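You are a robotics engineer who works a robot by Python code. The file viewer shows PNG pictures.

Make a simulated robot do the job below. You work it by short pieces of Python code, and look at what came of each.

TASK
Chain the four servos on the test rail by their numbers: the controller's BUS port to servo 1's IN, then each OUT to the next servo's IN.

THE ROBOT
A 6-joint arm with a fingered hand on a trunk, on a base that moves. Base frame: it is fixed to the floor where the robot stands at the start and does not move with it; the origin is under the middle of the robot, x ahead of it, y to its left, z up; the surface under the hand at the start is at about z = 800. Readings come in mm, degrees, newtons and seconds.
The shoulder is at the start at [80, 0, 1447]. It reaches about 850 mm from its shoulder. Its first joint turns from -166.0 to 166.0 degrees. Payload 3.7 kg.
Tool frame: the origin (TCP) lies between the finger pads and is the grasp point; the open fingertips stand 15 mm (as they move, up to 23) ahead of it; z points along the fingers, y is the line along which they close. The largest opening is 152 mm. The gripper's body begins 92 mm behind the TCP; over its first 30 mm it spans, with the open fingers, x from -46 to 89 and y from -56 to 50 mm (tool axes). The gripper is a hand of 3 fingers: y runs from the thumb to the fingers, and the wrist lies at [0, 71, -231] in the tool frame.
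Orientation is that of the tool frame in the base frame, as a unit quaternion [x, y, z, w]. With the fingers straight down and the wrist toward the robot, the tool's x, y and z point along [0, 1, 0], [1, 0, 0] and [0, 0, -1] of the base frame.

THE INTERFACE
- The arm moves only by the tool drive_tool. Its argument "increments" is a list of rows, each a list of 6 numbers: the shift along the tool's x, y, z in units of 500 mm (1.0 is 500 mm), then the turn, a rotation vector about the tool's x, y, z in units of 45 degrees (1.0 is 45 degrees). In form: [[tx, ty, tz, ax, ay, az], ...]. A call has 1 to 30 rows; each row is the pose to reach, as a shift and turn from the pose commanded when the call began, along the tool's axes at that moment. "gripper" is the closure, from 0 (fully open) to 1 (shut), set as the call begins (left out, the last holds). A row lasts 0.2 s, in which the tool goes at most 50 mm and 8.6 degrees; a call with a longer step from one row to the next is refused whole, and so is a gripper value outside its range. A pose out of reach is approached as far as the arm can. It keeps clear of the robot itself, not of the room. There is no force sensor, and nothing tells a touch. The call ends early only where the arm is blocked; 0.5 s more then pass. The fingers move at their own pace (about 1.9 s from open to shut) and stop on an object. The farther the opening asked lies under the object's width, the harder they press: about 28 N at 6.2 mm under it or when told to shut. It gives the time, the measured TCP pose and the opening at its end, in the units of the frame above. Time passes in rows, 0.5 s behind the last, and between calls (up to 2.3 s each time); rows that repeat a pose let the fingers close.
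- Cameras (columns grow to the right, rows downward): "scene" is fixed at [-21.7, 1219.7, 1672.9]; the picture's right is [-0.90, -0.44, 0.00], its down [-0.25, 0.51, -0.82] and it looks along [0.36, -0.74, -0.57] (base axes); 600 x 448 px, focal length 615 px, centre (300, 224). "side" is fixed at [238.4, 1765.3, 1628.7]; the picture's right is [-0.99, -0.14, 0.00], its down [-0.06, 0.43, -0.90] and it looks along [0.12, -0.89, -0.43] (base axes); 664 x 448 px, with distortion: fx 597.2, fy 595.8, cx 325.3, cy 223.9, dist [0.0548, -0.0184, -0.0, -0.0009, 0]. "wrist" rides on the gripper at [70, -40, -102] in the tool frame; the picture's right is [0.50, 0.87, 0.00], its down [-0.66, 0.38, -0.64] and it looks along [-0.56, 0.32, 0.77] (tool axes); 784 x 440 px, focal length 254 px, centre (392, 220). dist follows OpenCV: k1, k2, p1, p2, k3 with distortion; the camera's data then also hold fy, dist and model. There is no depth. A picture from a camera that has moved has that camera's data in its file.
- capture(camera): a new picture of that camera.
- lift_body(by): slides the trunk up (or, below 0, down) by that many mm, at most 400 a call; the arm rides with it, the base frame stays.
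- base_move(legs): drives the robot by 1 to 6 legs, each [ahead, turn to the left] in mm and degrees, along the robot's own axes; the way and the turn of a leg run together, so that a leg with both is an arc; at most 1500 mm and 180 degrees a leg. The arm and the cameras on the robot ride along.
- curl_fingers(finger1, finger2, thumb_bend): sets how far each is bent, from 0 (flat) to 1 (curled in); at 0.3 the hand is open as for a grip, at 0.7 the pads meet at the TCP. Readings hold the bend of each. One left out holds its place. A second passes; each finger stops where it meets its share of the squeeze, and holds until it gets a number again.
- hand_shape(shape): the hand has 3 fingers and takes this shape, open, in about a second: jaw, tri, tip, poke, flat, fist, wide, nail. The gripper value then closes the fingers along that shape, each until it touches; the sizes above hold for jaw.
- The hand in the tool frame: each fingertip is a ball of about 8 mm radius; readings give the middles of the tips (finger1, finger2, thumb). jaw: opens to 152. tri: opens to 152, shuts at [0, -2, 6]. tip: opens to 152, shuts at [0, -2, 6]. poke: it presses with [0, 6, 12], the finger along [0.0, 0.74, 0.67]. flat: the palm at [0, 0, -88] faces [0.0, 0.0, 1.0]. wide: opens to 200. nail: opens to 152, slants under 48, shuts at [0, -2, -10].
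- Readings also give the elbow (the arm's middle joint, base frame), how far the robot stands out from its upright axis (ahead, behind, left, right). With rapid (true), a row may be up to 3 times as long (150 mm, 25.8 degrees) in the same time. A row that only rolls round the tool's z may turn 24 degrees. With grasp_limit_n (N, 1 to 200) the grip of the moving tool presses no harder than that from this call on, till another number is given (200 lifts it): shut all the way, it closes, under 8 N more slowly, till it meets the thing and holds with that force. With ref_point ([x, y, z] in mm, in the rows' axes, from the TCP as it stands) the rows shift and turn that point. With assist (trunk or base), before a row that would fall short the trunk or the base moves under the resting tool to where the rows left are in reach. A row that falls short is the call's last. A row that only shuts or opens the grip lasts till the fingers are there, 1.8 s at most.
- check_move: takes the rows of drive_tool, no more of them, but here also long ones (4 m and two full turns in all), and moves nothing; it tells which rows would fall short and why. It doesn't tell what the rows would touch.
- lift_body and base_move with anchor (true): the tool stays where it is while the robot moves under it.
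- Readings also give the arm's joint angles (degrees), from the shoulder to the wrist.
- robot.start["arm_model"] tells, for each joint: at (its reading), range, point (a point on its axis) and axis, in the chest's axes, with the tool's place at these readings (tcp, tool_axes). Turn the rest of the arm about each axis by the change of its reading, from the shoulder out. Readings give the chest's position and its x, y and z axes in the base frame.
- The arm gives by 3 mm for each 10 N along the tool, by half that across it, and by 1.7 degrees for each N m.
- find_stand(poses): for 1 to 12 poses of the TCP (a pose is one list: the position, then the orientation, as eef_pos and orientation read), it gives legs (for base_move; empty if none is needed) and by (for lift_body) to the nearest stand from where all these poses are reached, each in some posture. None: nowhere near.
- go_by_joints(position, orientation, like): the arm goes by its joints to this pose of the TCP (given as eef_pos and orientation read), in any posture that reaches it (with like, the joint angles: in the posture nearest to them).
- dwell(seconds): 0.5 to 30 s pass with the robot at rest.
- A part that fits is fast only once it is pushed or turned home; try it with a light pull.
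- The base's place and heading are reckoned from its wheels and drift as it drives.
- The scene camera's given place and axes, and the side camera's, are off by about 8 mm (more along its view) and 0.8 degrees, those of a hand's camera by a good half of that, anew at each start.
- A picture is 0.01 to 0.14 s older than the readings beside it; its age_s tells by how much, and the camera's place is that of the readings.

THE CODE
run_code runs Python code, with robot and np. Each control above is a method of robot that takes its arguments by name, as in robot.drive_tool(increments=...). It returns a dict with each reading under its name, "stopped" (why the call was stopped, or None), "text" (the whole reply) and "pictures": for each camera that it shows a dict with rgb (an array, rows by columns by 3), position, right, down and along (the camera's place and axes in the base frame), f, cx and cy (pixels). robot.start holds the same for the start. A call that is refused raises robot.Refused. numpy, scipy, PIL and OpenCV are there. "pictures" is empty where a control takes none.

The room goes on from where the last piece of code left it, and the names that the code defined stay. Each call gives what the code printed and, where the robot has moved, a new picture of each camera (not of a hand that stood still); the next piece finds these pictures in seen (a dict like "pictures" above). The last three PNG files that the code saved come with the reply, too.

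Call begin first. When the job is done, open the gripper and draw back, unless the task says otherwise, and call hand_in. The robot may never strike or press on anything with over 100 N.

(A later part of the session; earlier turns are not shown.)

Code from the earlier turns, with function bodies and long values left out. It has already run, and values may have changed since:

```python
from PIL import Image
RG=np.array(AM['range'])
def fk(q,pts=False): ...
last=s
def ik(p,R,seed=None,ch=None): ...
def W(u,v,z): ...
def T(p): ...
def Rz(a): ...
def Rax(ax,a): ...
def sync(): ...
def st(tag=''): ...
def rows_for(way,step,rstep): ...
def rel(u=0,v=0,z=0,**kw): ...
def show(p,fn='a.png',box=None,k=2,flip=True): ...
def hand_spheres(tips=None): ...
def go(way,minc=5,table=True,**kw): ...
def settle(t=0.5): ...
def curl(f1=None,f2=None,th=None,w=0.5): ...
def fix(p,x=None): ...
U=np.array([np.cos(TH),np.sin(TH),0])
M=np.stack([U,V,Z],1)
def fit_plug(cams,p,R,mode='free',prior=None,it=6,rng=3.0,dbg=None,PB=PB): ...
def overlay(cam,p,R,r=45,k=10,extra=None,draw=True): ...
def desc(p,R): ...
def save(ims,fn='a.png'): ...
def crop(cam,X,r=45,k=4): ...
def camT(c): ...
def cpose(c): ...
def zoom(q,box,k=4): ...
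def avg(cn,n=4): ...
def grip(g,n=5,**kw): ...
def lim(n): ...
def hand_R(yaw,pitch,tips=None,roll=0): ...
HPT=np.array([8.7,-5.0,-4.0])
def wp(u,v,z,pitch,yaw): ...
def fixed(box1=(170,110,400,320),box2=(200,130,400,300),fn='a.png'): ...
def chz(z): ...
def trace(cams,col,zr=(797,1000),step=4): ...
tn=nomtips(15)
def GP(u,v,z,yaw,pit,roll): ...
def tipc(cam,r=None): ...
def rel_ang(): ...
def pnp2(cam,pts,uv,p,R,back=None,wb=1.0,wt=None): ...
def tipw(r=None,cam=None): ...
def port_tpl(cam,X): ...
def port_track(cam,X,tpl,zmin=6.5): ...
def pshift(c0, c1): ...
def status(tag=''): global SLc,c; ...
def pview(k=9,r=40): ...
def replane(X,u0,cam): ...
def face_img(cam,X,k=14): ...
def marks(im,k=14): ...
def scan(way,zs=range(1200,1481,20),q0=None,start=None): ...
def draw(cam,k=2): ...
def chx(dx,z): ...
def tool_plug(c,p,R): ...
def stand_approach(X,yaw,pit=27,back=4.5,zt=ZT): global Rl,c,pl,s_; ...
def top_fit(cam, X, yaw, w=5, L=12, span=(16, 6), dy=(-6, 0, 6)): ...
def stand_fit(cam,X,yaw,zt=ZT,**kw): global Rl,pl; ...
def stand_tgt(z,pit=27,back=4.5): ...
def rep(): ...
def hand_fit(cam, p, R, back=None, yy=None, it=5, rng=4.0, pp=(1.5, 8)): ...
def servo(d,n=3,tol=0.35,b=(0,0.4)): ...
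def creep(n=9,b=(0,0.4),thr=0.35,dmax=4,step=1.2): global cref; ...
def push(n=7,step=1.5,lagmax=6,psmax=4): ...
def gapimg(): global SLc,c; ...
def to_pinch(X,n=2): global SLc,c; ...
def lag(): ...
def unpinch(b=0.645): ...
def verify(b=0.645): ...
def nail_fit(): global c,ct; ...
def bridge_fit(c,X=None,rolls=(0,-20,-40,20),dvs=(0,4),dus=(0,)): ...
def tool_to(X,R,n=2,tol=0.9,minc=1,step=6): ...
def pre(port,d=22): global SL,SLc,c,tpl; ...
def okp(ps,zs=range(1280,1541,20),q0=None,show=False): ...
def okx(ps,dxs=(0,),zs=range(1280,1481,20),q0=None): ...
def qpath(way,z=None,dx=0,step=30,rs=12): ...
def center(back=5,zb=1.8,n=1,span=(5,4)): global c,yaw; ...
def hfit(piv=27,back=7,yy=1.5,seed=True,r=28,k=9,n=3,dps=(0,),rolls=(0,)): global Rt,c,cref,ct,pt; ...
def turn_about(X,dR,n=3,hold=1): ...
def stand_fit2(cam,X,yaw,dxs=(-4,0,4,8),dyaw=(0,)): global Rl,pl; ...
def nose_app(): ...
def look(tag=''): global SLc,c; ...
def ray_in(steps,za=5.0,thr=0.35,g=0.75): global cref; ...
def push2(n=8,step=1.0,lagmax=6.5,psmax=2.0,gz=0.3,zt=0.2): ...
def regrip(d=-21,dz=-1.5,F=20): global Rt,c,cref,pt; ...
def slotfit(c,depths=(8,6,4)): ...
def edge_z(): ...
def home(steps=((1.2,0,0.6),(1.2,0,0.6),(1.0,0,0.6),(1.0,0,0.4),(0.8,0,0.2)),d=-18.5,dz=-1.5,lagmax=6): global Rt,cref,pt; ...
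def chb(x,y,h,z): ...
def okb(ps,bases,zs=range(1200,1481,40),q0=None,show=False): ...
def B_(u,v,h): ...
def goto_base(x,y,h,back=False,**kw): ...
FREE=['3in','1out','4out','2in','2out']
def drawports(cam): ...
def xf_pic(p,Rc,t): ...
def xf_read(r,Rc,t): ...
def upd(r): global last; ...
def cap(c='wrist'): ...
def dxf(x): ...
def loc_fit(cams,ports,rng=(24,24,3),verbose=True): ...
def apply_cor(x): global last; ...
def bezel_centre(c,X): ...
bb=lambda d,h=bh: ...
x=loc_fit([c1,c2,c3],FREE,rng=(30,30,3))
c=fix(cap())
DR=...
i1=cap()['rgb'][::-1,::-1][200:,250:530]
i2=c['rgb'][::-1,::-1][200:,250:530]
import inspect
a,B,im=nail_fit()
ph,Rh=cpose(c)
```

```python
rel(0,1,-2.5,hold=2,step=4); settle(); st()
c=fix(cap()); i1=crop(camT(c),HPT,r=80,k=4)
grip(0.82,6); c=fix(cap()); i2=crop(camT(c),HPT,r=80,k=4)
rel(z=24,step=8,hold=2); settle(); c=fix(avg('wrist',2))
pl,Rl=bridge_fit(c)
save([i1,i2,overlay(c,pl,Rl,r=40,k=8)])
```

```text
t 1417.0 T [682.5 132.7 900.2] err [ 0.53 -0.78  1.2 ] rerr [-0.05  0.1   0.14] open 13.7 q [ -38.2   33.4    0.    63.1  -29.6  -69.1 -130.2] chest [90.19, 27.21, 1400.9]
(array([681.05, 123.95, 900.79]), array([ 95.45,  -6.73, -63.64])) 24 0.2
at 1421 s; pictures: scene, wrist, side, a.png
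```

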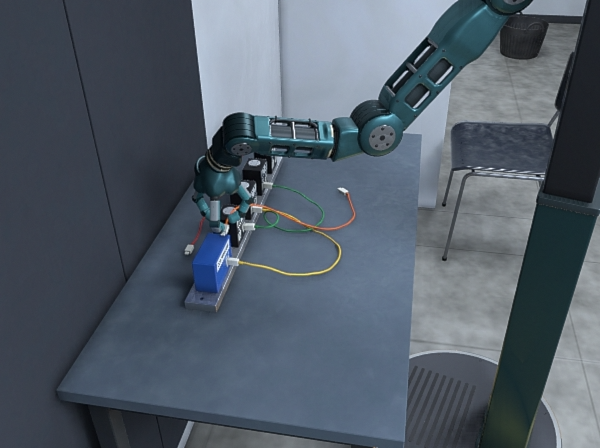

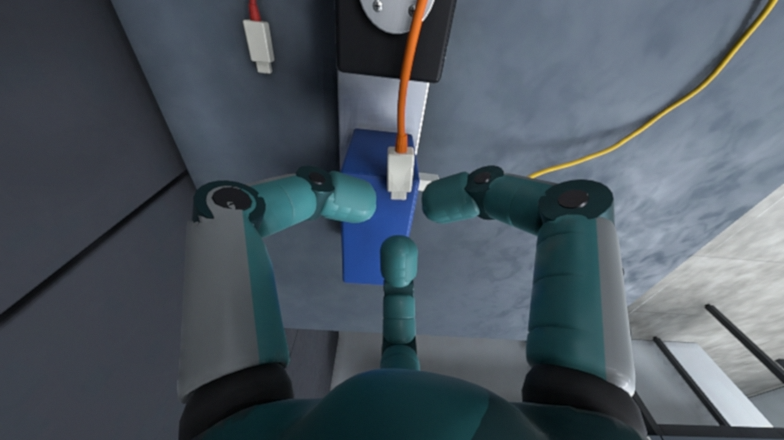

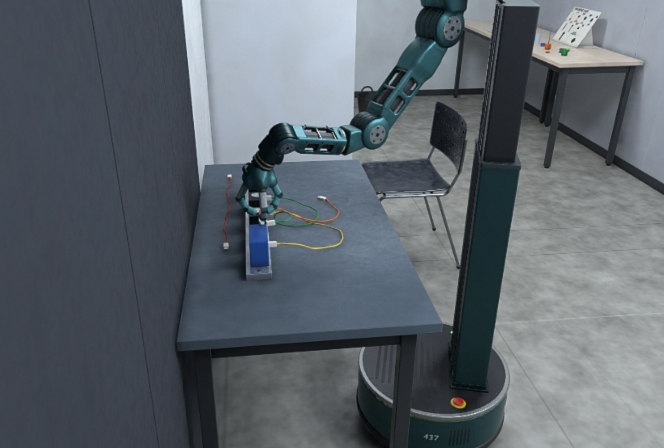

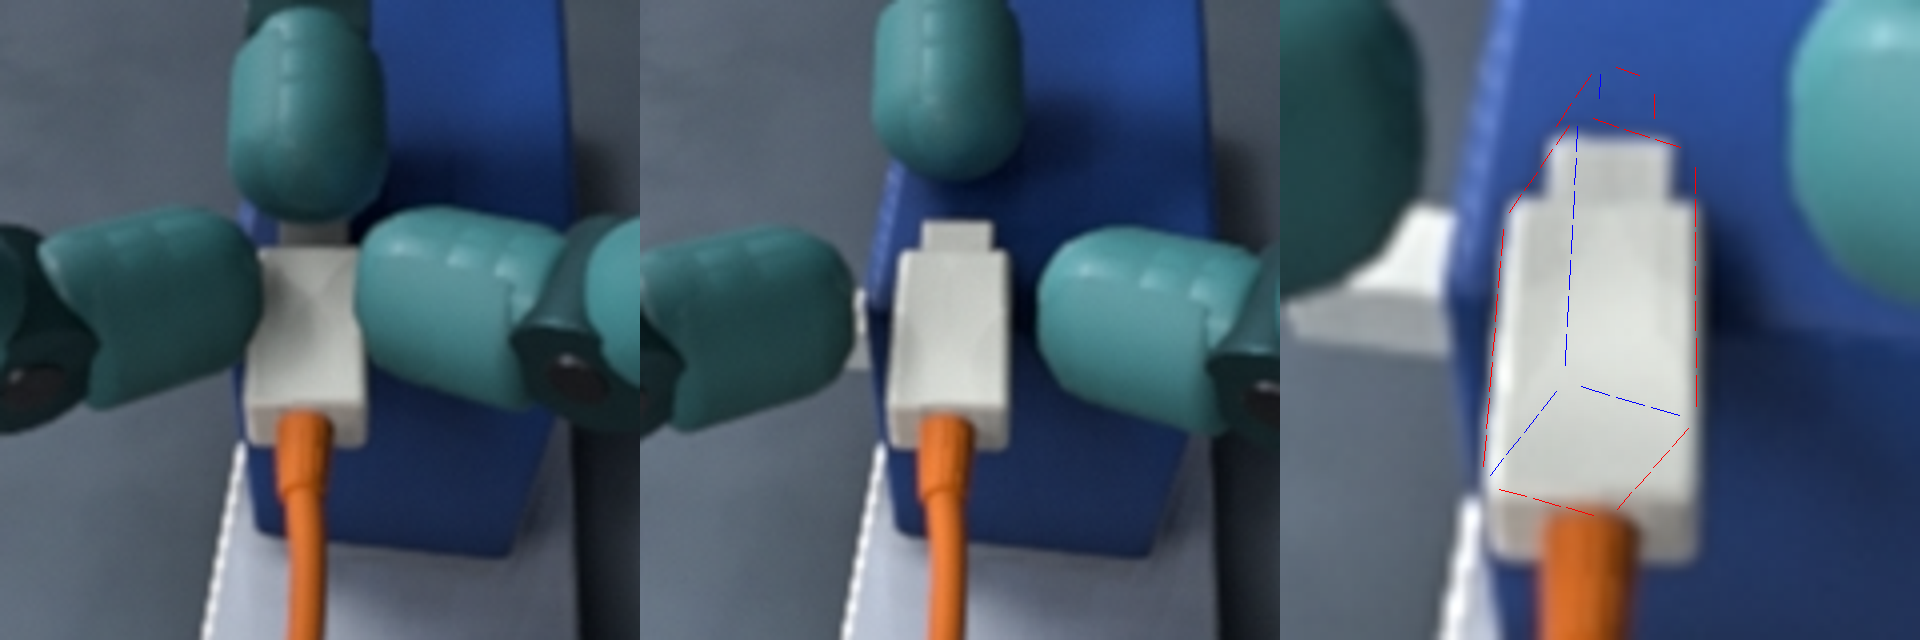

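```python
pl,Rl=bridge_fit(c,W(681,120,901),rolls=(0,),dvs=(-5,-2,0))
save([overlay(c,pl,Rl,r=40,k=8)])
yb=desc(pl,Rl)[1][0]
way=[GP(610,116,955,92,0,-30),GP(620,116,930,92,5,-60),GP(635,110,910,94,10,-78),GP(650,108,903,yb,22,-83),GP(681,113,901,yb,22,-84),GP(665,108,932,95,22,-76),GP(630,85,940,80,22,-50)]
scan(way,zs=range(1180,1401,20))
```

```text
(array([681.94, 119.45, 899.94]), array([95.19, -4.3 , -0.06])) 40 0.19
[(1180, 'ok6'), (1200, 'ok6'), (1220, 'ok2'), (1240, 'ok0'), (1260, 2), (1280, 4), (1300, 6), (1320, 8), (1340, 10), (1360, 12), (1380, 13), (1400, 15)]
at 1421 s; pictures: a.png
```

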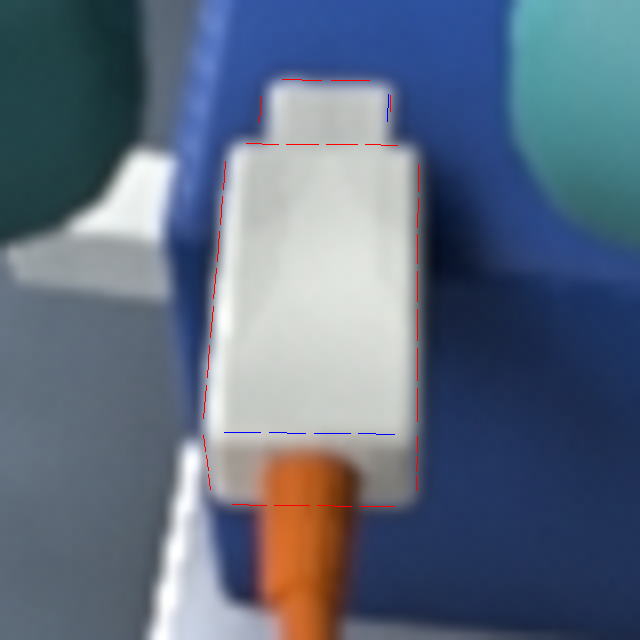

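```python
qpath(way,z=1210,step=60,rs=20)
print(last['elbow'], last['robot x, y, heading'])
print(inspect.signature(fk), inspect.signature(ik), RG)
okb(way,[(90,27,0),(110,27,0),(60,27,0),(90,60,0),(90,0,0),(120,0,0)],zs=range(1200,1361,40))
```

```text
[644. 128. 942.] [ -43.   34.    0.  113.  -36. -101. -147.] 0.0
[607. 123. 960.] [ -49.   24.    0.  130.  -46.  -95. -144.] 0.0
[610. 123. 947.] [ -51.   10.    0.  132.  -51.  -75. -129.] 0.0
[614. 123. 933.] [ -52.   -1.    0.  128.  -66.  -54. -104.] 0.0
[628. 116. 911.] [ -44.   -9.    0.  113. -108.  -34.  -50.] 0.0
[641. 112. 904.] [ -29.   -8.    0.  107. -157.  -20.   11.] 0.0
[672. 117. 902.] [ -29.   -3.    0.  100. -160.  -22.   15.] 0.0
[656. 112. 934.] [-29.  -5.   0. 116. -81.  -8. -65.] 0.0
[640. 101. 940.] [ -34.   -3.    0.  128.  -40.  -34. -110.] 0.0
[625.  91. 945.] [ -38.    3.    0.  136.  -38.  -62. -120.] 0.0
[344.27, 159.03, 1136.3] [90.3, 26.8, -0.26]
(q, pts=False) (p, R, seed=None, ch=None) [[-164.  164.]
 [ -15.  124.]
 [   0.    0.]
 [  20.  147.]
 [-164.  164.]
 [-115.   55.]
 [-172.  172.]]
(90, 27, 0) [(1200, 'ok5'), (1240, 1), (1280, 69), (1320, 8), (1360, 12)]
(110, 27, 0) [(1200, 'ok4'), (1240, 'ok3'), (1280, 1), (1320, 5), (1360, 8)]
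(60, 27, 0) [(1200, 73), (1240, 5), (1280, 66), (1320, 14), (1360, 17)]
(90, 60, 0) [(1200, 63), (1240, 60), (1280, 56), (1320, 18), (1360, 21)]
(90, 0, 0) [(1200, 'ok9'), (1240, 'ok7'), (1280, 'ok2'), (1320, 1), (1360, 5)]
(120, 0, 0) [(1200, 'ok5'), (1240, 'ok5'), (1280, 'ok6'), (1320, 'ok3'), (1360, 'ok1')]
at 1421 s; pictures: none, as the robot has not moved
```

```python
q=np.array(last['joint angles'],float)
o=fk(q,True); print([np.array(x).round(0) if np.ndim(x) else x for x in o] if isinstance(o,tuple) else o)
print(chz(1210)); print(last['chest position'], last['elbow'])
```

```text
[array([79.9,  0.1, 98.3]), array([79.89,  0.1 ,  0.1 ]), array([ 252.03,  135.53, -264.04]), array([ 321.92,  190.55, -282.18]), array([ 459.12,  298.56, -247.66]), array([ 503.62,  292.51, -301.33])]
(array([  90.09,   27.21, 1210.  ]), array([[ 1.  ,  0.01, -0.  ],
       [-0.01,  1.  ,  0.  ],
       [ 0.  , -0.  ,  1.  ]]))
[90.09, 27.21, 1400.9] [344.27, 159.03, 1136.3]
at 1421 s; pictures: none, as the robot has not moved
```

```python
def armpts(way,z,ch=None,step=60,rs=20):
    q=np.array(last['joint angles'],float); ch=chz(z) if ch is None else ch
    for p,R in rows_for(way,step,rs):
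        q,e=ik(p,R,q,ch); P=np.array(fk(q,True))@ch[1].T+ch[0]
        print(q.round(0),round(e,1),[T(x).round(0).tolist() for x in P[2:5]])
armpts(way,1210)
print()
armpts(way,0,ch=chb(120,0,0,1280))
```

```text
[ -43.   34.    0.  113.  -36. -101. -147.] 0.0 [[369.0, 79.0, 948.0], [436.0, 113.0, 999.0], [523.0, 156.0, 1148.0]]
[ -49.   24.    0.  130.  -46.  -95. -144.] 0.0 [[312.0, 72.0, 911.0], [370.0, 109.0, 970.0], [437.0, 153.0, 1129.0]]
[ -51.   10.    0.  132.  -51.  -75. -129.] 0.0 [[249.0, 34.0, 880.0], [314.0, 79.0, 926.0], [402.0, 141.0, 1067.0]]
[ -52.   -1.    0.  128.  -66.  -54. -104.] 0.0 [[193.0, -4.0, 868.0], [265.0, 47.0, 890.0], [381.0, 130.0, 997.0]]
[ -44.   -9.    0.  113. -108.  -34.  -50.] 0.0 [[156.0, -28.0, 867.0], [235.0, 14.0, 855.0], [388.0, 94.0, 900.0]]
[ -29.   -8.    0.  107. -157.  -20.   11.] 0.0 [[157.0, -23.0, 867.0], [243.0, -3.0, 845.0], [414.0, 37.0, 871.0]]
[ -29.   -3.    0.  100. -160.  -22.   15.] 0.0 [[189.0, -16.0, 867.0], [274.0, 3.0, 843.0], [446.0, 43.0, 865.0]]
[-29.  -5.   0. 116. -81.  -8. -65.] 0.0 [[177.0, -19.0, 867.0], [265.0, 1.0, 865.0], [427.0, 38.0, 929.0]]
[ -34.   -3.    0.  128.  -40.  -34. -110.] 0.0 [[185.0, -16.0, 867.0], [269.0, 12.0, 886.0], [408.0, 57.0, 987.0]]
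[ -38.    3.    0.  136.  -38.  -62. -120.] 0.0 [[220.0, 0.0, 871.0], [296.0, 31.0, 911.0], [405.0, 75.0, 1044.0]]

[ -48.   26.    0.  109.  -40.  -94. -137.] 0.0 [[346.0, 44.0, 989.0], [417.0, 89.0, 1023.0], [523.0, 156.0, 1148.0]]
[ -56.   14.    0.  124.  -52.  -88. -129.] 0.0 [[283.0, 23.0, 958.0], [346.0, 76.0, 997.0], [437.0, 153.0, 1129.0]]
[ -59.    3.    0.  123.  -62.  -70. -111.] 0.0 [[232.0, -17.0, 941.0], [297.0, 43.0, 962.0], [402.0, 141.0, 1067.0]]
[-60.  -5.   0. 116. -82. -57. -83.] 0.0 [[197.0, -49.0, 937.0], [262.0, 14.0, 934.0], [381.0, 130.0, 997.0]]
[ -53.   -9.    0.   98. -120.  -49.  -34.] 0.0 [[179.0, -64.0, 937.0], [246.0, -13.0, 902.0], [388.0, 94.0, 900.0]]
[ -38.   -8.    0.   92. -154.  -38.    7.] 0.0 [[178.0, -59.0, 937.0], [251.0, -30.0, 892.0], [414.0, 37.0, 871.0]]
[ -37.   -3.    0.   85. -157.  -39.   11.] 0.0 [[209.0, -47.0, 937.0], [281.0, -20.0, 891.0], [446.0, 43.0, 865.0]]
[ -37.   -8.    0.  104. -132.  -22.  -15.] 0.0 [[181.0, -58.0, 937.0], [262.0, -26.0, 911.0], [427.0, 38.0, 929.0]]
[-43.  -9.   0. 117. -72. -32. -77.] 0.0 [[178.0, -61.0, 937.0], [258.0, -20.0, 931.0], [408.0, 57.0, 987.0]]
[ -47.   -5.    0.  126.  -54.  -55. -100.] 0.0 [[199.0, -50.0, 937.0], [275.0, -3.0, 951.0], [405.0, 75.0, 1044.0]]
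at 1421 s; pictures: none, as the robot has not moved
```

```python
okb(way,[(125,27,-20),(125,27,-30),(110,27,-30),(135,27,-30),(90,27,-45),(110,27,-45)],zs=range(1260,1401,20))
ins=[GP(590,55,905,45,23,-20),GP(560,30,860,10,23,0),GP(535,-87,842,0,22,0),GP(640,-87,845,0,22,0),GP(660,-87,845,0,22,0)]
okb(ins,[(125,27,-20),(125,27,-30),(110,27,-30),(110,27,-45)],zs=range(1320,1481,20))
```

```text
(125, 27, -20) [(1260, 'ok6'), (1280, 'ok6'), (1300, 'ok5'), (1320, 'ok3'), (1340, 'ok2'), (1360, 'ok1'), (1380, 'ok0'), (1400, 2)]
(125, 27, -30) [(1260, 'ok8'), (1280, 'ok9'), (1300, 'ok7'), (1320, 'ok5'), (1340, 'ok3'), (1360, 'ok2'), (1380, 'ok1'), (1400, 'ok0')]
(110, 27, -30) [(1260, 'ok9'), (1280, 'ok6'), (1300, 'ok4'), (1320, 'ok3'), (1340, 'ok1'), (1360, 'ok0'), (1380, 2), (1400, 5)]
(135, 27, -30) [(1260, 'ok7'), (1280, 'ok7'), (1300, 'ok8'), (1320, 'ok6'), (1340, 'ok5'), (1360, 'ok3'), (1380, 'ok2'), (1400, 'ok1')]
(90, 27, -45) [(1260, 'ok7'), (1280, 'ok4'), (1300, 'ok3'), (1320, 'ok1'), (1340, 1), (1360, 3), (1380, 6), (1400, 16)]
(110, 27, -45) [(1260, 'ok10'), (1280, 'ok7'), (1300, 'ok5'), (1320, 'ok4'), (1340, 'ok2'), (1360, 'ok1'), (1380, 1), (1400, 10)]
(125, 27, -20) [(1320, 23), (1340, 13), (1360, 3), (1380, 'ok2'), (1400, 'ok6'), (1420, 'ok9'), (1440, 'ok13'), (1460, 'ok15'), (1480, 'ok16')]
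(125, 27, -30) [(1320, 23), (1340, 13), (1360, 3), (1380, 'ok2'), (1400, 'ok6'), (1420, 'ok9'), (1440, 'ok13'), (1460, 'ok17'), (1480, 'ok17')]
(110, 27, -30) [(1320, 19), (1340, 9), (1360, 'ok0'), (1380, 'ok4'), (1400, 'ok7'), (1420, 'ok11'), (1440, 'ok14'), (1460, 'ok18'), (1480, 'ok15')]
(110, 27, -45) [(1320, 17), (1340, 7), (1360, 'ok1'), (1380, 'ok4'), (1400, 'ok8'), (1420, 'ok11'), (1440, 'ok15'), (1460, 'ok14'), (1480, 3)]
at 1421 s; pictures: none, as the robot has not moved
```

```python
rel(z=25,step=10)
go([wp(600,116,985,0,96)],step=20); lim(200)
upd(robot.hand_shape(shape='jaw')) if False else None
print(last['shape'])
r=upd(robot.base_move(legs=[[35,0],[0,-30]],anchor=True)); print(r['stopped']); settle(); sync(); st(); print(last['robot x, y, heading'])
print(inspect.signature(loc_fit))
c=fix(cap()); Image.fromarray(drawports(c)).save('a.png')
```

```text
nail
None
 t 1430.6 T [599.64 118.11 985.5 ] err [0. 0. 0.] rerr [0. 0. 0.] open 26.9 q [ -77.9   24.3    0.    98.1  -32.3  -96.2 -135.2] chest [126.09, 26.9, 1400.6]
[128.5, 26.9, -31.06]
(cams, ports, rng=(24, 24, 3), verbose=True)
at 1431 s; pictures: scene, wrist, side, a.png
```

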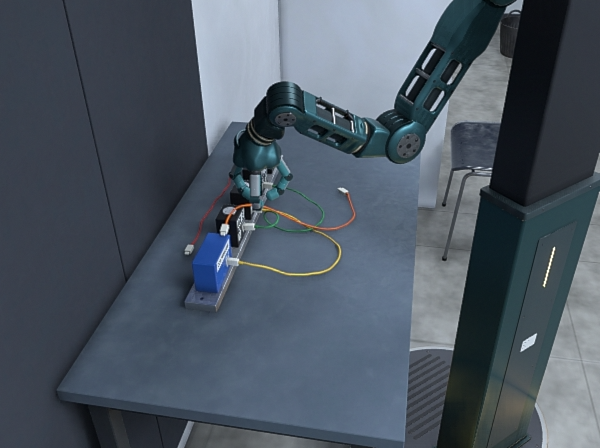

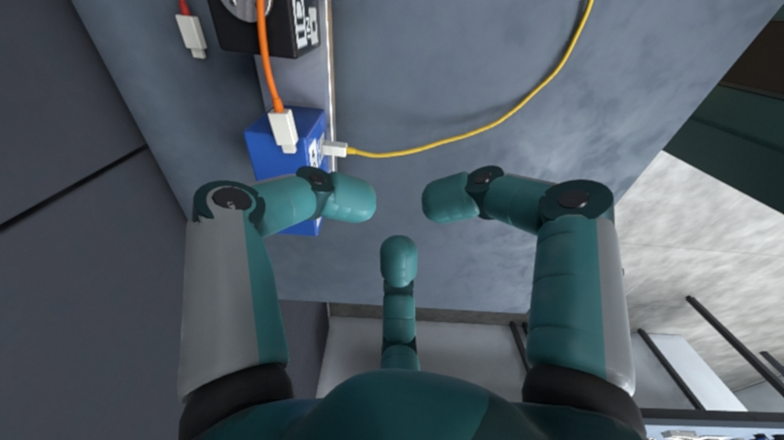

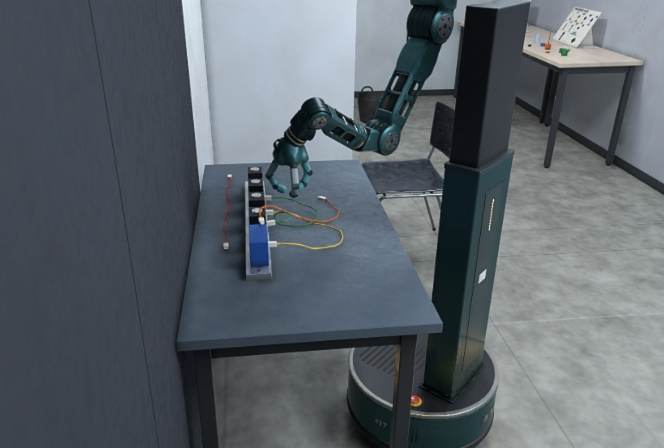

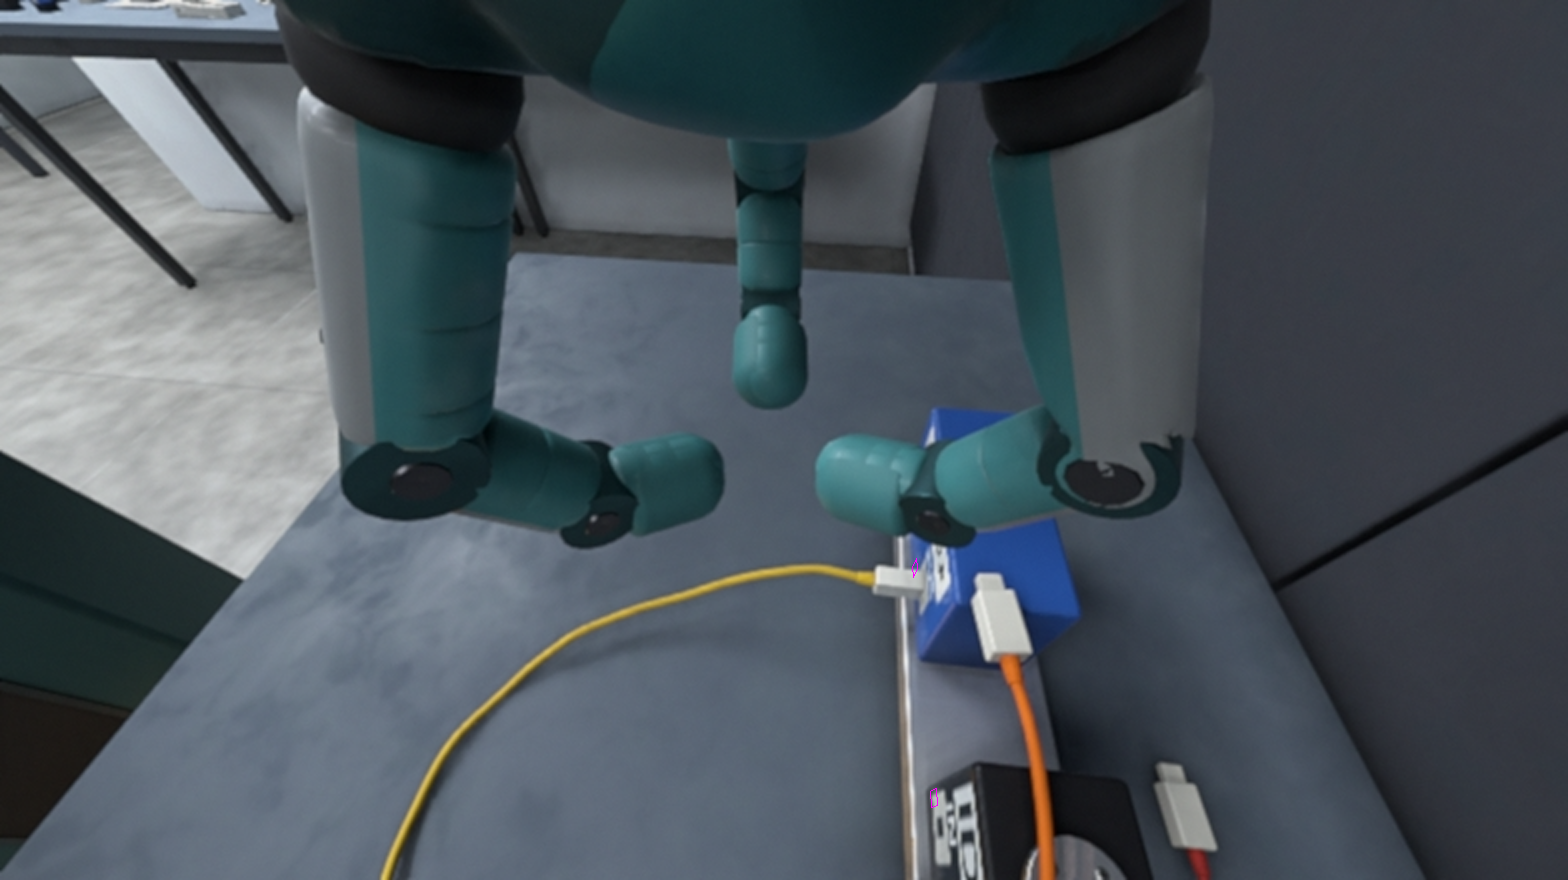

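```python
curl(0.63,0,0.63,w=0); curl(0.63,0,0.63)
cams=[]
for w in (GP(545,40,965,25,22,0),GP(545,-130,950,0,22,0)):
    go([w],step=25,rstep=7); settle(); cams.append(fix(avg('wrist',2)))
x=loc_fit(cams,FREE,rng=(30,30,3))
apply_cor(x); c=fix(cap()); Image.fromarray(drawports(c)).save('a.png')
```

```text
bend [0.66, 0.37, 0.62] tips [[14.6, 8.9, 2.3], [-63.1, 36.1, -0.1], [0.4, -14.6, -0.2]]
bend [0.63, 0.04, 0.63] tips [[19.0, 11.4, 5.3], [-97.8, 56.9, -12.3], [0.3, -21.7, 6.1]]
Traceback (most recent call last):
  File "code283", line 4, in <module>
    go([w],step=25,rstep=7); settle(); cams.append(fix(avg('wrist',2)))
    ~~^^^^^^^^^^^^^^^^^^^^^
  File "code16", line 36, in go
    if worst>1: raise RuntimeError(f'unreachable {worst} {q}')
                ^^^^^^^^^^^^^^^^^^^^^^^^^^^^^^^^^^^^^^^^^^^^^^
RuntimeError: unreachable 17.63761213820391 [ -71.68    6.77    0.    118.3   -38.64 -115.    -74.52]
at 1434 s; pictures: scene, wrist, side
```

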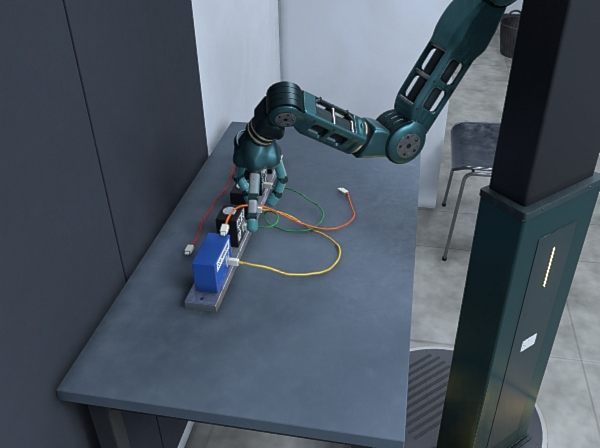

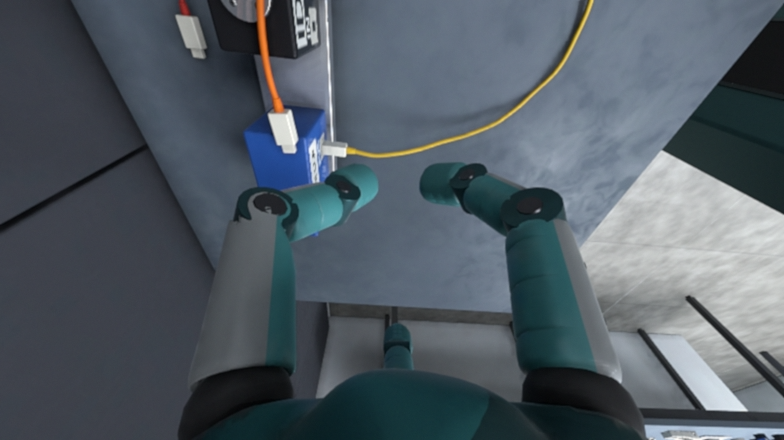

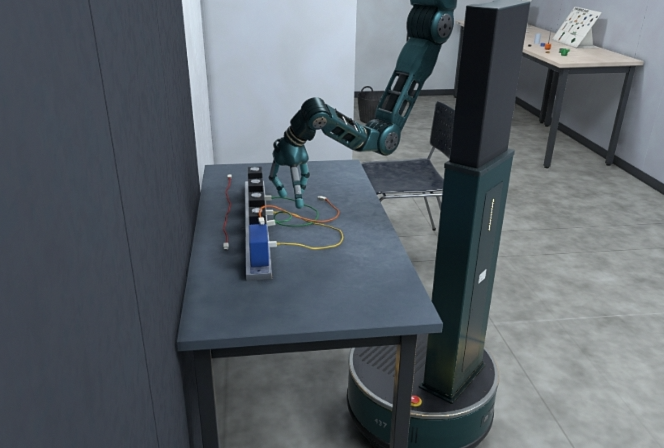

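```python
cams=[]
ws=[GP(545,50,950,25,42,0),GP(545,-130,945,0,42,0)]
scan(ws,zs=[1400])
for w in ws:
    go([w],step=25,rstep=7); settle(); cams.append(fix(avg('wrist',2)))
x=loc_fit(cams,FREE,rng=(30,30,3))
apply_cor(x); c=fix(cap()); Image.fromarray(drawports(c)).save('a.png')
```

```text
[(1400, 'ok6')]
coarse [0.9 8.9 1. ] fine [1.38 8.59 0.79 0.28] ['3in', '1out', '3in', '1out', '4out', '2in', '2out'] [ 1.2  0.1  0.2 -0.3 -0.4 -0.  -0.5  0.  -0.3  0.1 -0.1  0.   0.1  0.   0.3]
base [128.4, 28.0, -30.27]
at 1439 s; pictures: scene, wrist, side, a.png
```

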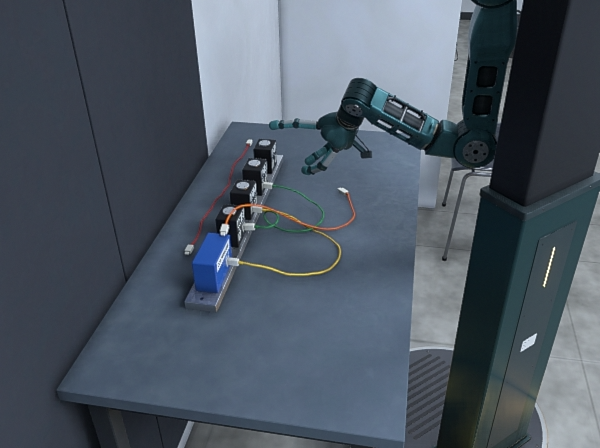

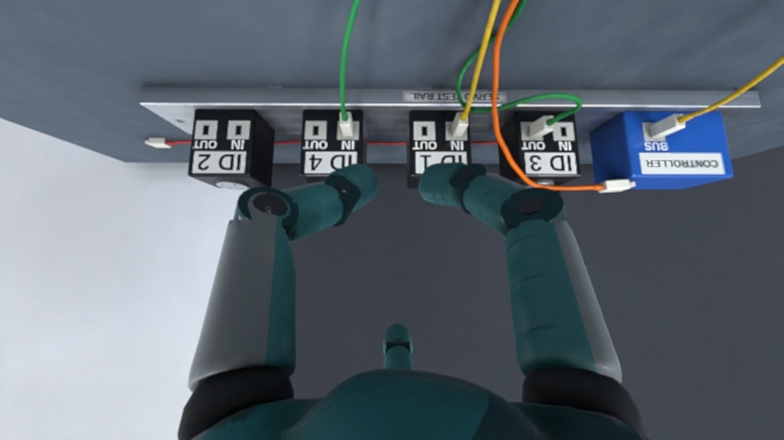

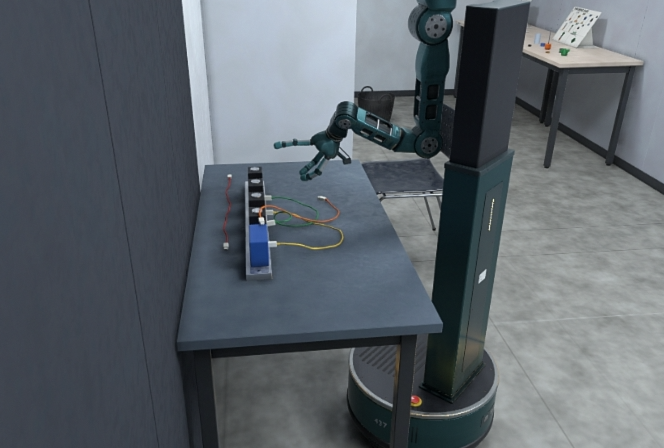

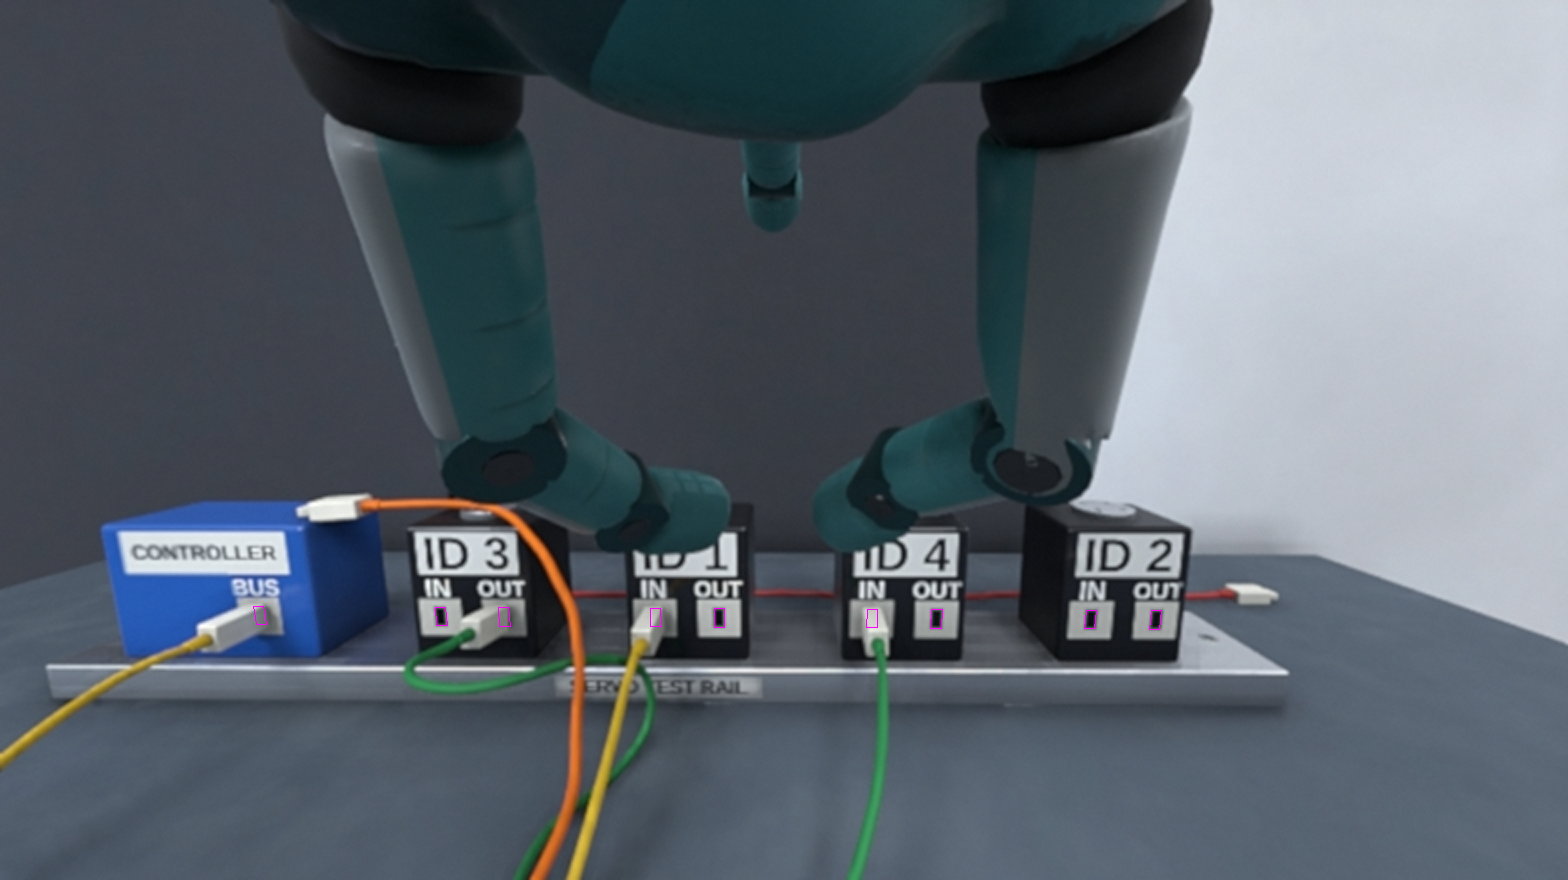

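```python
w0=[GP(560,20,965,45,35,-10),GP(600,100,960,85,15,-35)]
way=[GP(620,116,932,92,8,-60),GP(635,110,910,94,10,-78),GP(650,108,903,yb,22,-83)]
scan(w0,zs=[1400]); 
go(w0,step=25,rstep=7)
scan(way+[GP(681,113,901,yb,22,-84)],zs=range(1280,1381,20))
armpts(way+[GP(681,113,901,yb,22,-84)],1310)
```

```text
[(1400, 'ok7')]
[(1280, 'ok8'), (1300, 'ok6'), (1320, 'ok5'), (1340, 'ok3'), (1360, 'ok2'), (1380, 'ok1')]
[-86.  -2.   0. 121. -61. -61. -99.] 0.0 [[202.0, -49.0, 968.0], [271.0, 8.0, 977.0], [391.0, 108.0, 1063.0]]
[-88.  -5.   0. 110. -85. -53. -75.] 0.0 [[188.0, -60.0, 967.0], [254.0, 1.0, 954.0], [381.0, 117.0, 999.0]]
[ -84.   -6.    0.   88. -125.  -53.  -28.] 0.0 [[186.0, -62.0, 967.0], [248.0, -14.0, 922.0], [388.0, 94.0, 900.0]]
[ -70.   -5.    0.   81. -155.  -45.   10.] 0.0 [[189.0, -61.0, 967.0], [256.0, -32.0, 913.0], [414.0, 37.0, 871.0]]
[ -68.    1.    0.   73. -158.  -47.   13.] 0.0 [[221.0, -49.0, 969.0], [287.0, -22.0, 913.0], [446.0, 43.0, 865.0]]
at 1443 s; pictures: scene, wrist, side
```

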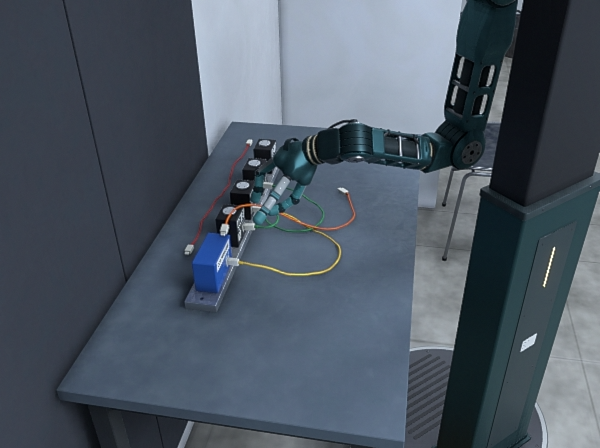

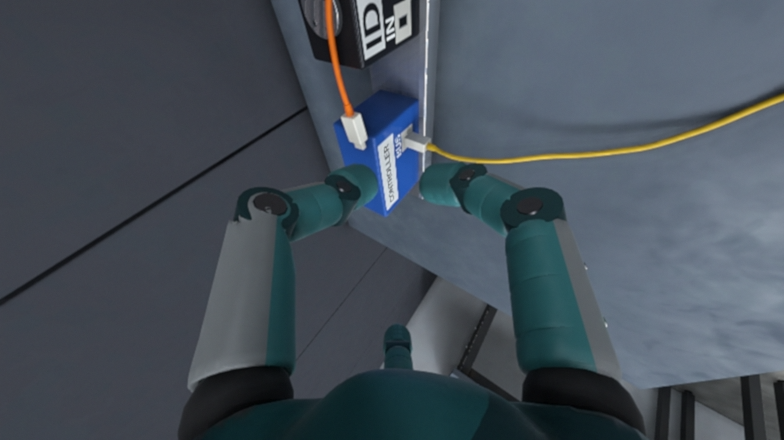

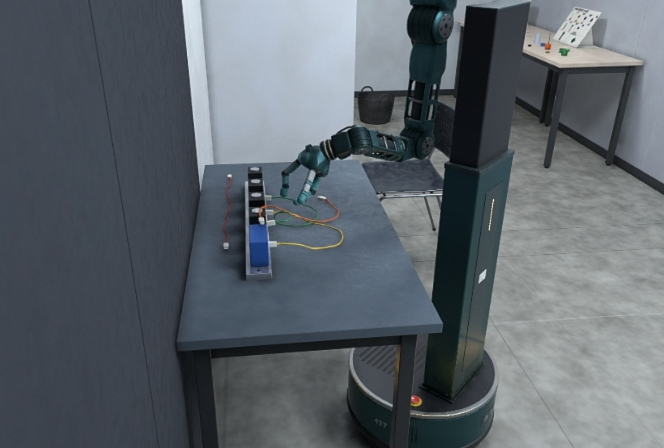

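```python
c3=fix(cap())
cs=[xf_pic(k,*dxf(x)) for k in cams]+[c]
go([GP(590,40,950,70,25,-35)],step=25,rstep=7); settle(); cs.append(fix(cap())); cs.append(c3)
P=trace(cs,'o',step=6); P=P[np.argsort(-P[:,0])]
print(P.round(0)[::max(1,len(P)//40)].tolist())
S=hand_spheres()
for w in way+[GP(681,113,901,yb,22,-84)]:
    C=(S[:,:3]@w[1].T+w[0])@M; d=np.linalg.norm(C[:,None]-P[None],axis=2)-S[:,3:4]; i,j=np.unravel_index(d[-5:].argmin(),d[-5:].shape); print(C[-2].round(0),d[-5:].min().round(0),i,P[j].round(0))
```

```text
[[685.0, 69.0, 903.0], [685.0, 76.0, 903.0], [685.0, 82.0, 903.0], [685.0, 103.0, 903.0], [685.0, 77.0, 903.0], [685.0, 70.0, 903.0], [685.0, 79.0, 902.0], [685.0, 85.0, 902.0], [684.0, 105.0, 902.0], [684.0, 83.0, 903.0], [684.0, 69.0, 903.0], [682.0, 50.0, 903.0], [682.0, 53.0, 903.0], [682.0, 48.0, 903.0], [682.0, 57.0, 904.0], [681.0, 86.0, 904.0], [681.0, 45.0, 903.0], [681.0, 39.0, 902.0], [680.0, 31.0, 899.0], [680.0, 39.0, 902.0], [679.0, 37.0, 902.0], [676.0, 25.0, 898.0], [668.0, 17.0, 897.0], [666.0, 11.0, 893.0], [660.0, 5.0, 891.0], [658.0, 9.0, 895.0], [655.0, -0.0, 890.0], [652.0, -4.0, 887.0], [651.0, 1.0, 893.0], [648.0, -7.0, 887.0], [646.0, -12.0, 881.0], [642.0, -12.0, 883.0], [639.0, -13.0, 883.0], [638.0, -15.0, 880.0], [636.0, -22.0, 874.0], [635.0, -19.0, 877.0], [627.0, -24.0, 875.0], [624.0, -28.0, 871.0], [620.0, -30.0, 869.0], [619.0, -31.0, 867.0], [618.0, -32.0, 863.0], [614.0, -34.0, 862.0], [613.0, -33.0, 863.0], [610.0, -35.0, 860.0], [605.0, -38.0, 855.0], [602.0, -39.0, 854.0], [598.0, -41.0, 849.0], [596.0, 20.0, 927.0], [594.0, 18.0, 927.0], [592.0, -42.0, 846.0], [590.0, 17.0, 928.0], [589.0, 19.0, 929.0], [586.0, 17.0, 929.0], [585.0, 19.0, 930.0], [584.0, -45.0, 841.0]]
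[531.  22. 985.] 54.0 3 [583.  15. 930.]
[541.   8. 931.] 20.0 3 [583.  15. 930.]
[580. -13. 912.] 11.0 3 [583.  15. 930.]
[611.  -8. 909.] -3.0 4 [590.  17. 928.]
at 1444 s; pictures: scene, wrist, side
```

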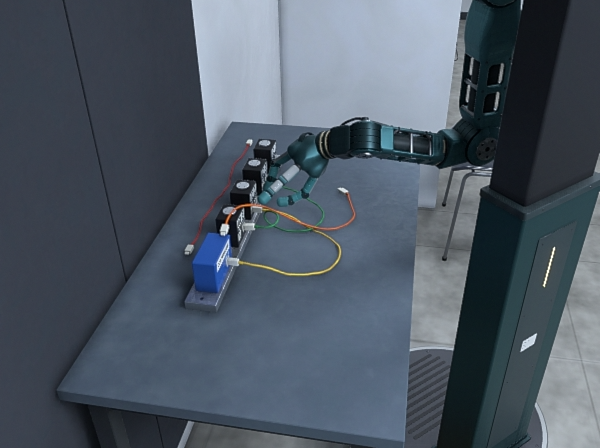

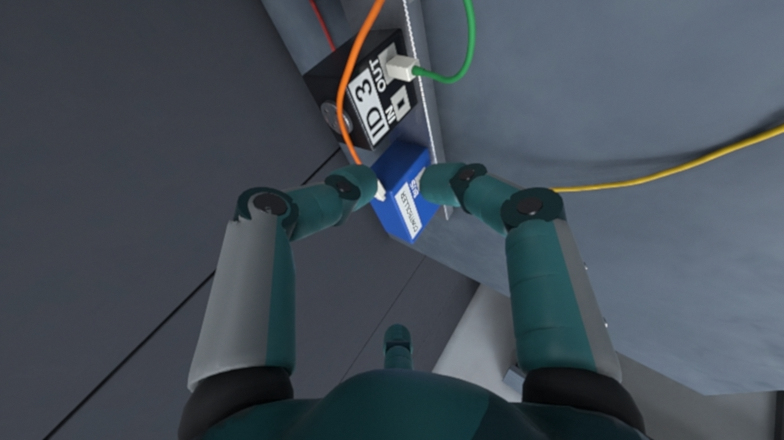

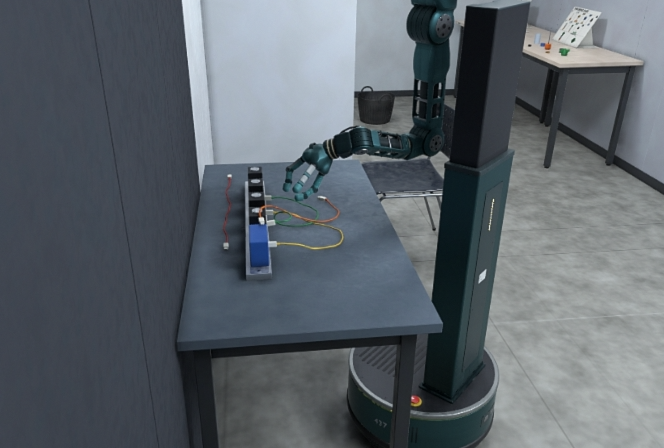

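```python
go([GP(600,100,960,85,15,-35)],step=25,rstep=7)
r=upd(robot.lift_body(by=-90,anchor=True)); settle(); sync(); st()
go(way,step=15,rstep=6,minc=3); settle(); st()
c=fix(avg('wrist',2))
pl0,Rl0=pl.copy(),Rl.copy()
pl,Rl,inf=fit_plug(c,pl0,Rl0,rng=5,prior=(3,3,3,3,5,8)); print(desc(pl,Rl),inf['n'],inf['rms'])
save([overlay(c,pl0,Rl0,r=50,k=6),overlay(c,pl,Rl,r=50,k=6)])
```

```text
t 1447.7 T [595.89 105.72 964.2 ] err [0. 0. 0.] rerr [0. 0. 0.] open 23.1 q [ -81.1    3.5    0.   127.2  -45.2  -75.6 -114.6] chest [126.64, 28.32, 1313.3]
 t 1451.1 T [641.67 111.66 904.7 ] err [ 0.37 -0.28  0.68] rerr [-0.15  0.06  0.13] open 23.0 q [ -69.5   -4.8    0.    80.4 -155.9  -45.1   10.5] chest [126.54, 28.32, 1313.3]
(array([679.35, 115.05, 901.02]), array([92.5 , -3.35,  1.37])) 28 0.16
at 1451 s; pictures: scene, wrist, side, a.png
```

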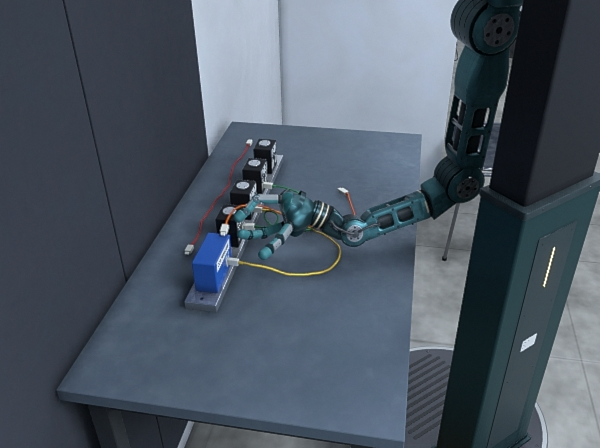

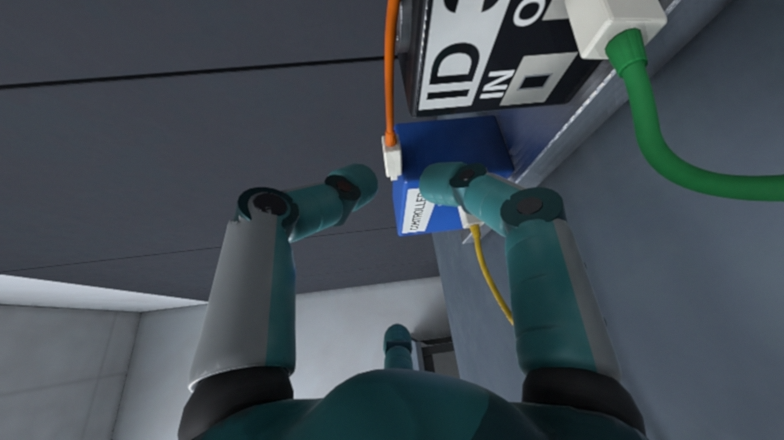

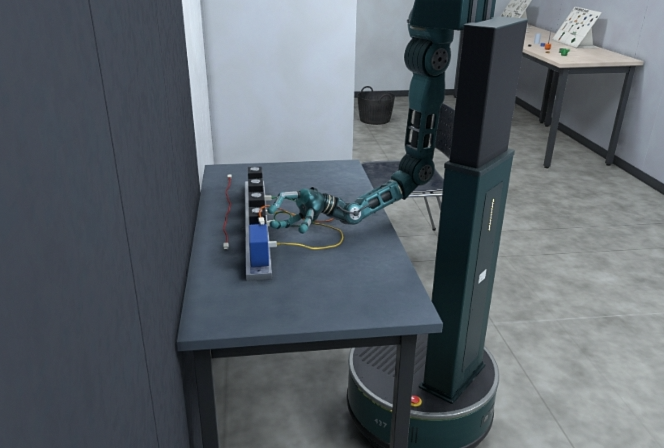

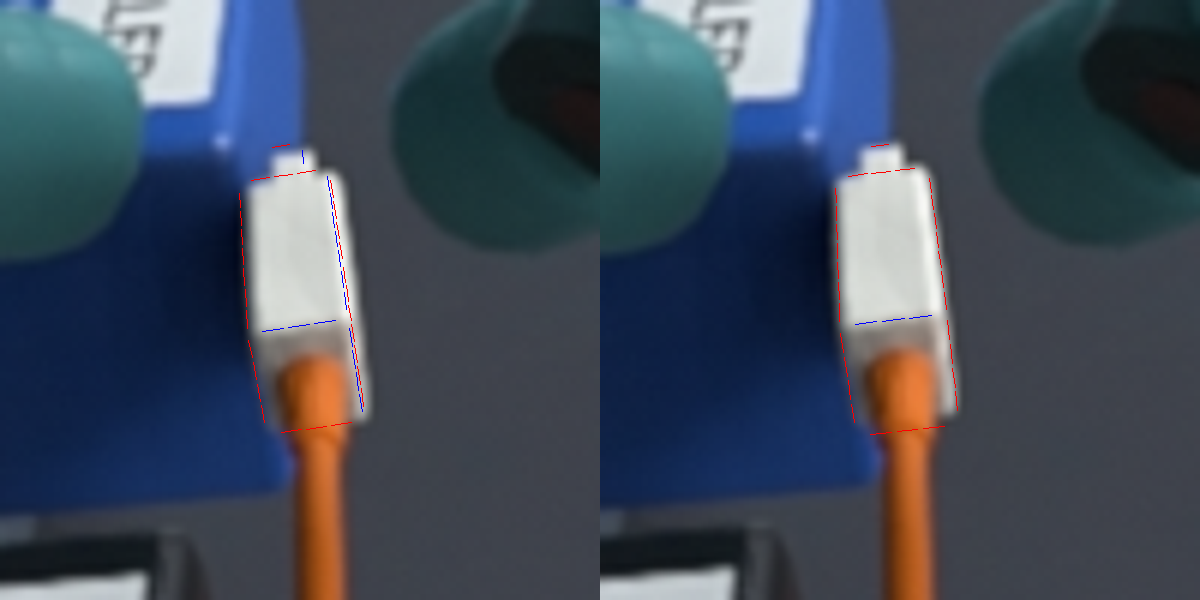

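```python
pl,Rl=W(681.6,118.9,900.9),M@Rz(94.5)@Rax([0,1,0],4)
X=pl-7*Rl[:,0]; print(T(X))
Rg=hand_R(94.5,20,tn,-84)
tool_to(X-12*U,Rg,n=0); c=fix(avg('wrist',2)); i1=overlay(c,pl,Rl,r=50,k=6,extra=tipc(c))
tool_to(X,Rg); c=fix(avg('wrist',2)); st(); rep()
save([i1,overlay(c,pl,Rl,r=50,k=6,extra=tipc(c))])
```

```text
[682.15 111.94 901.39]
 t 1454.8 T [674.   116.75 902.4 ] err [ 1.68 -0.39 -0.84] rerr [-0.01  0.11 -0.03] open 23.0 q [ -70.     1.3    0.    72.4 -153.8  -49.1    8. ] chest [126.64, 28.32, 1313.3]
tips in plug [[-8.5, 2.6, -19.8], [-11.3, -2.2, 17.9]] final mid [-6.6  1.1 -0.3]
at 1455 s; pictures: scene, wrist, side, a.png
```

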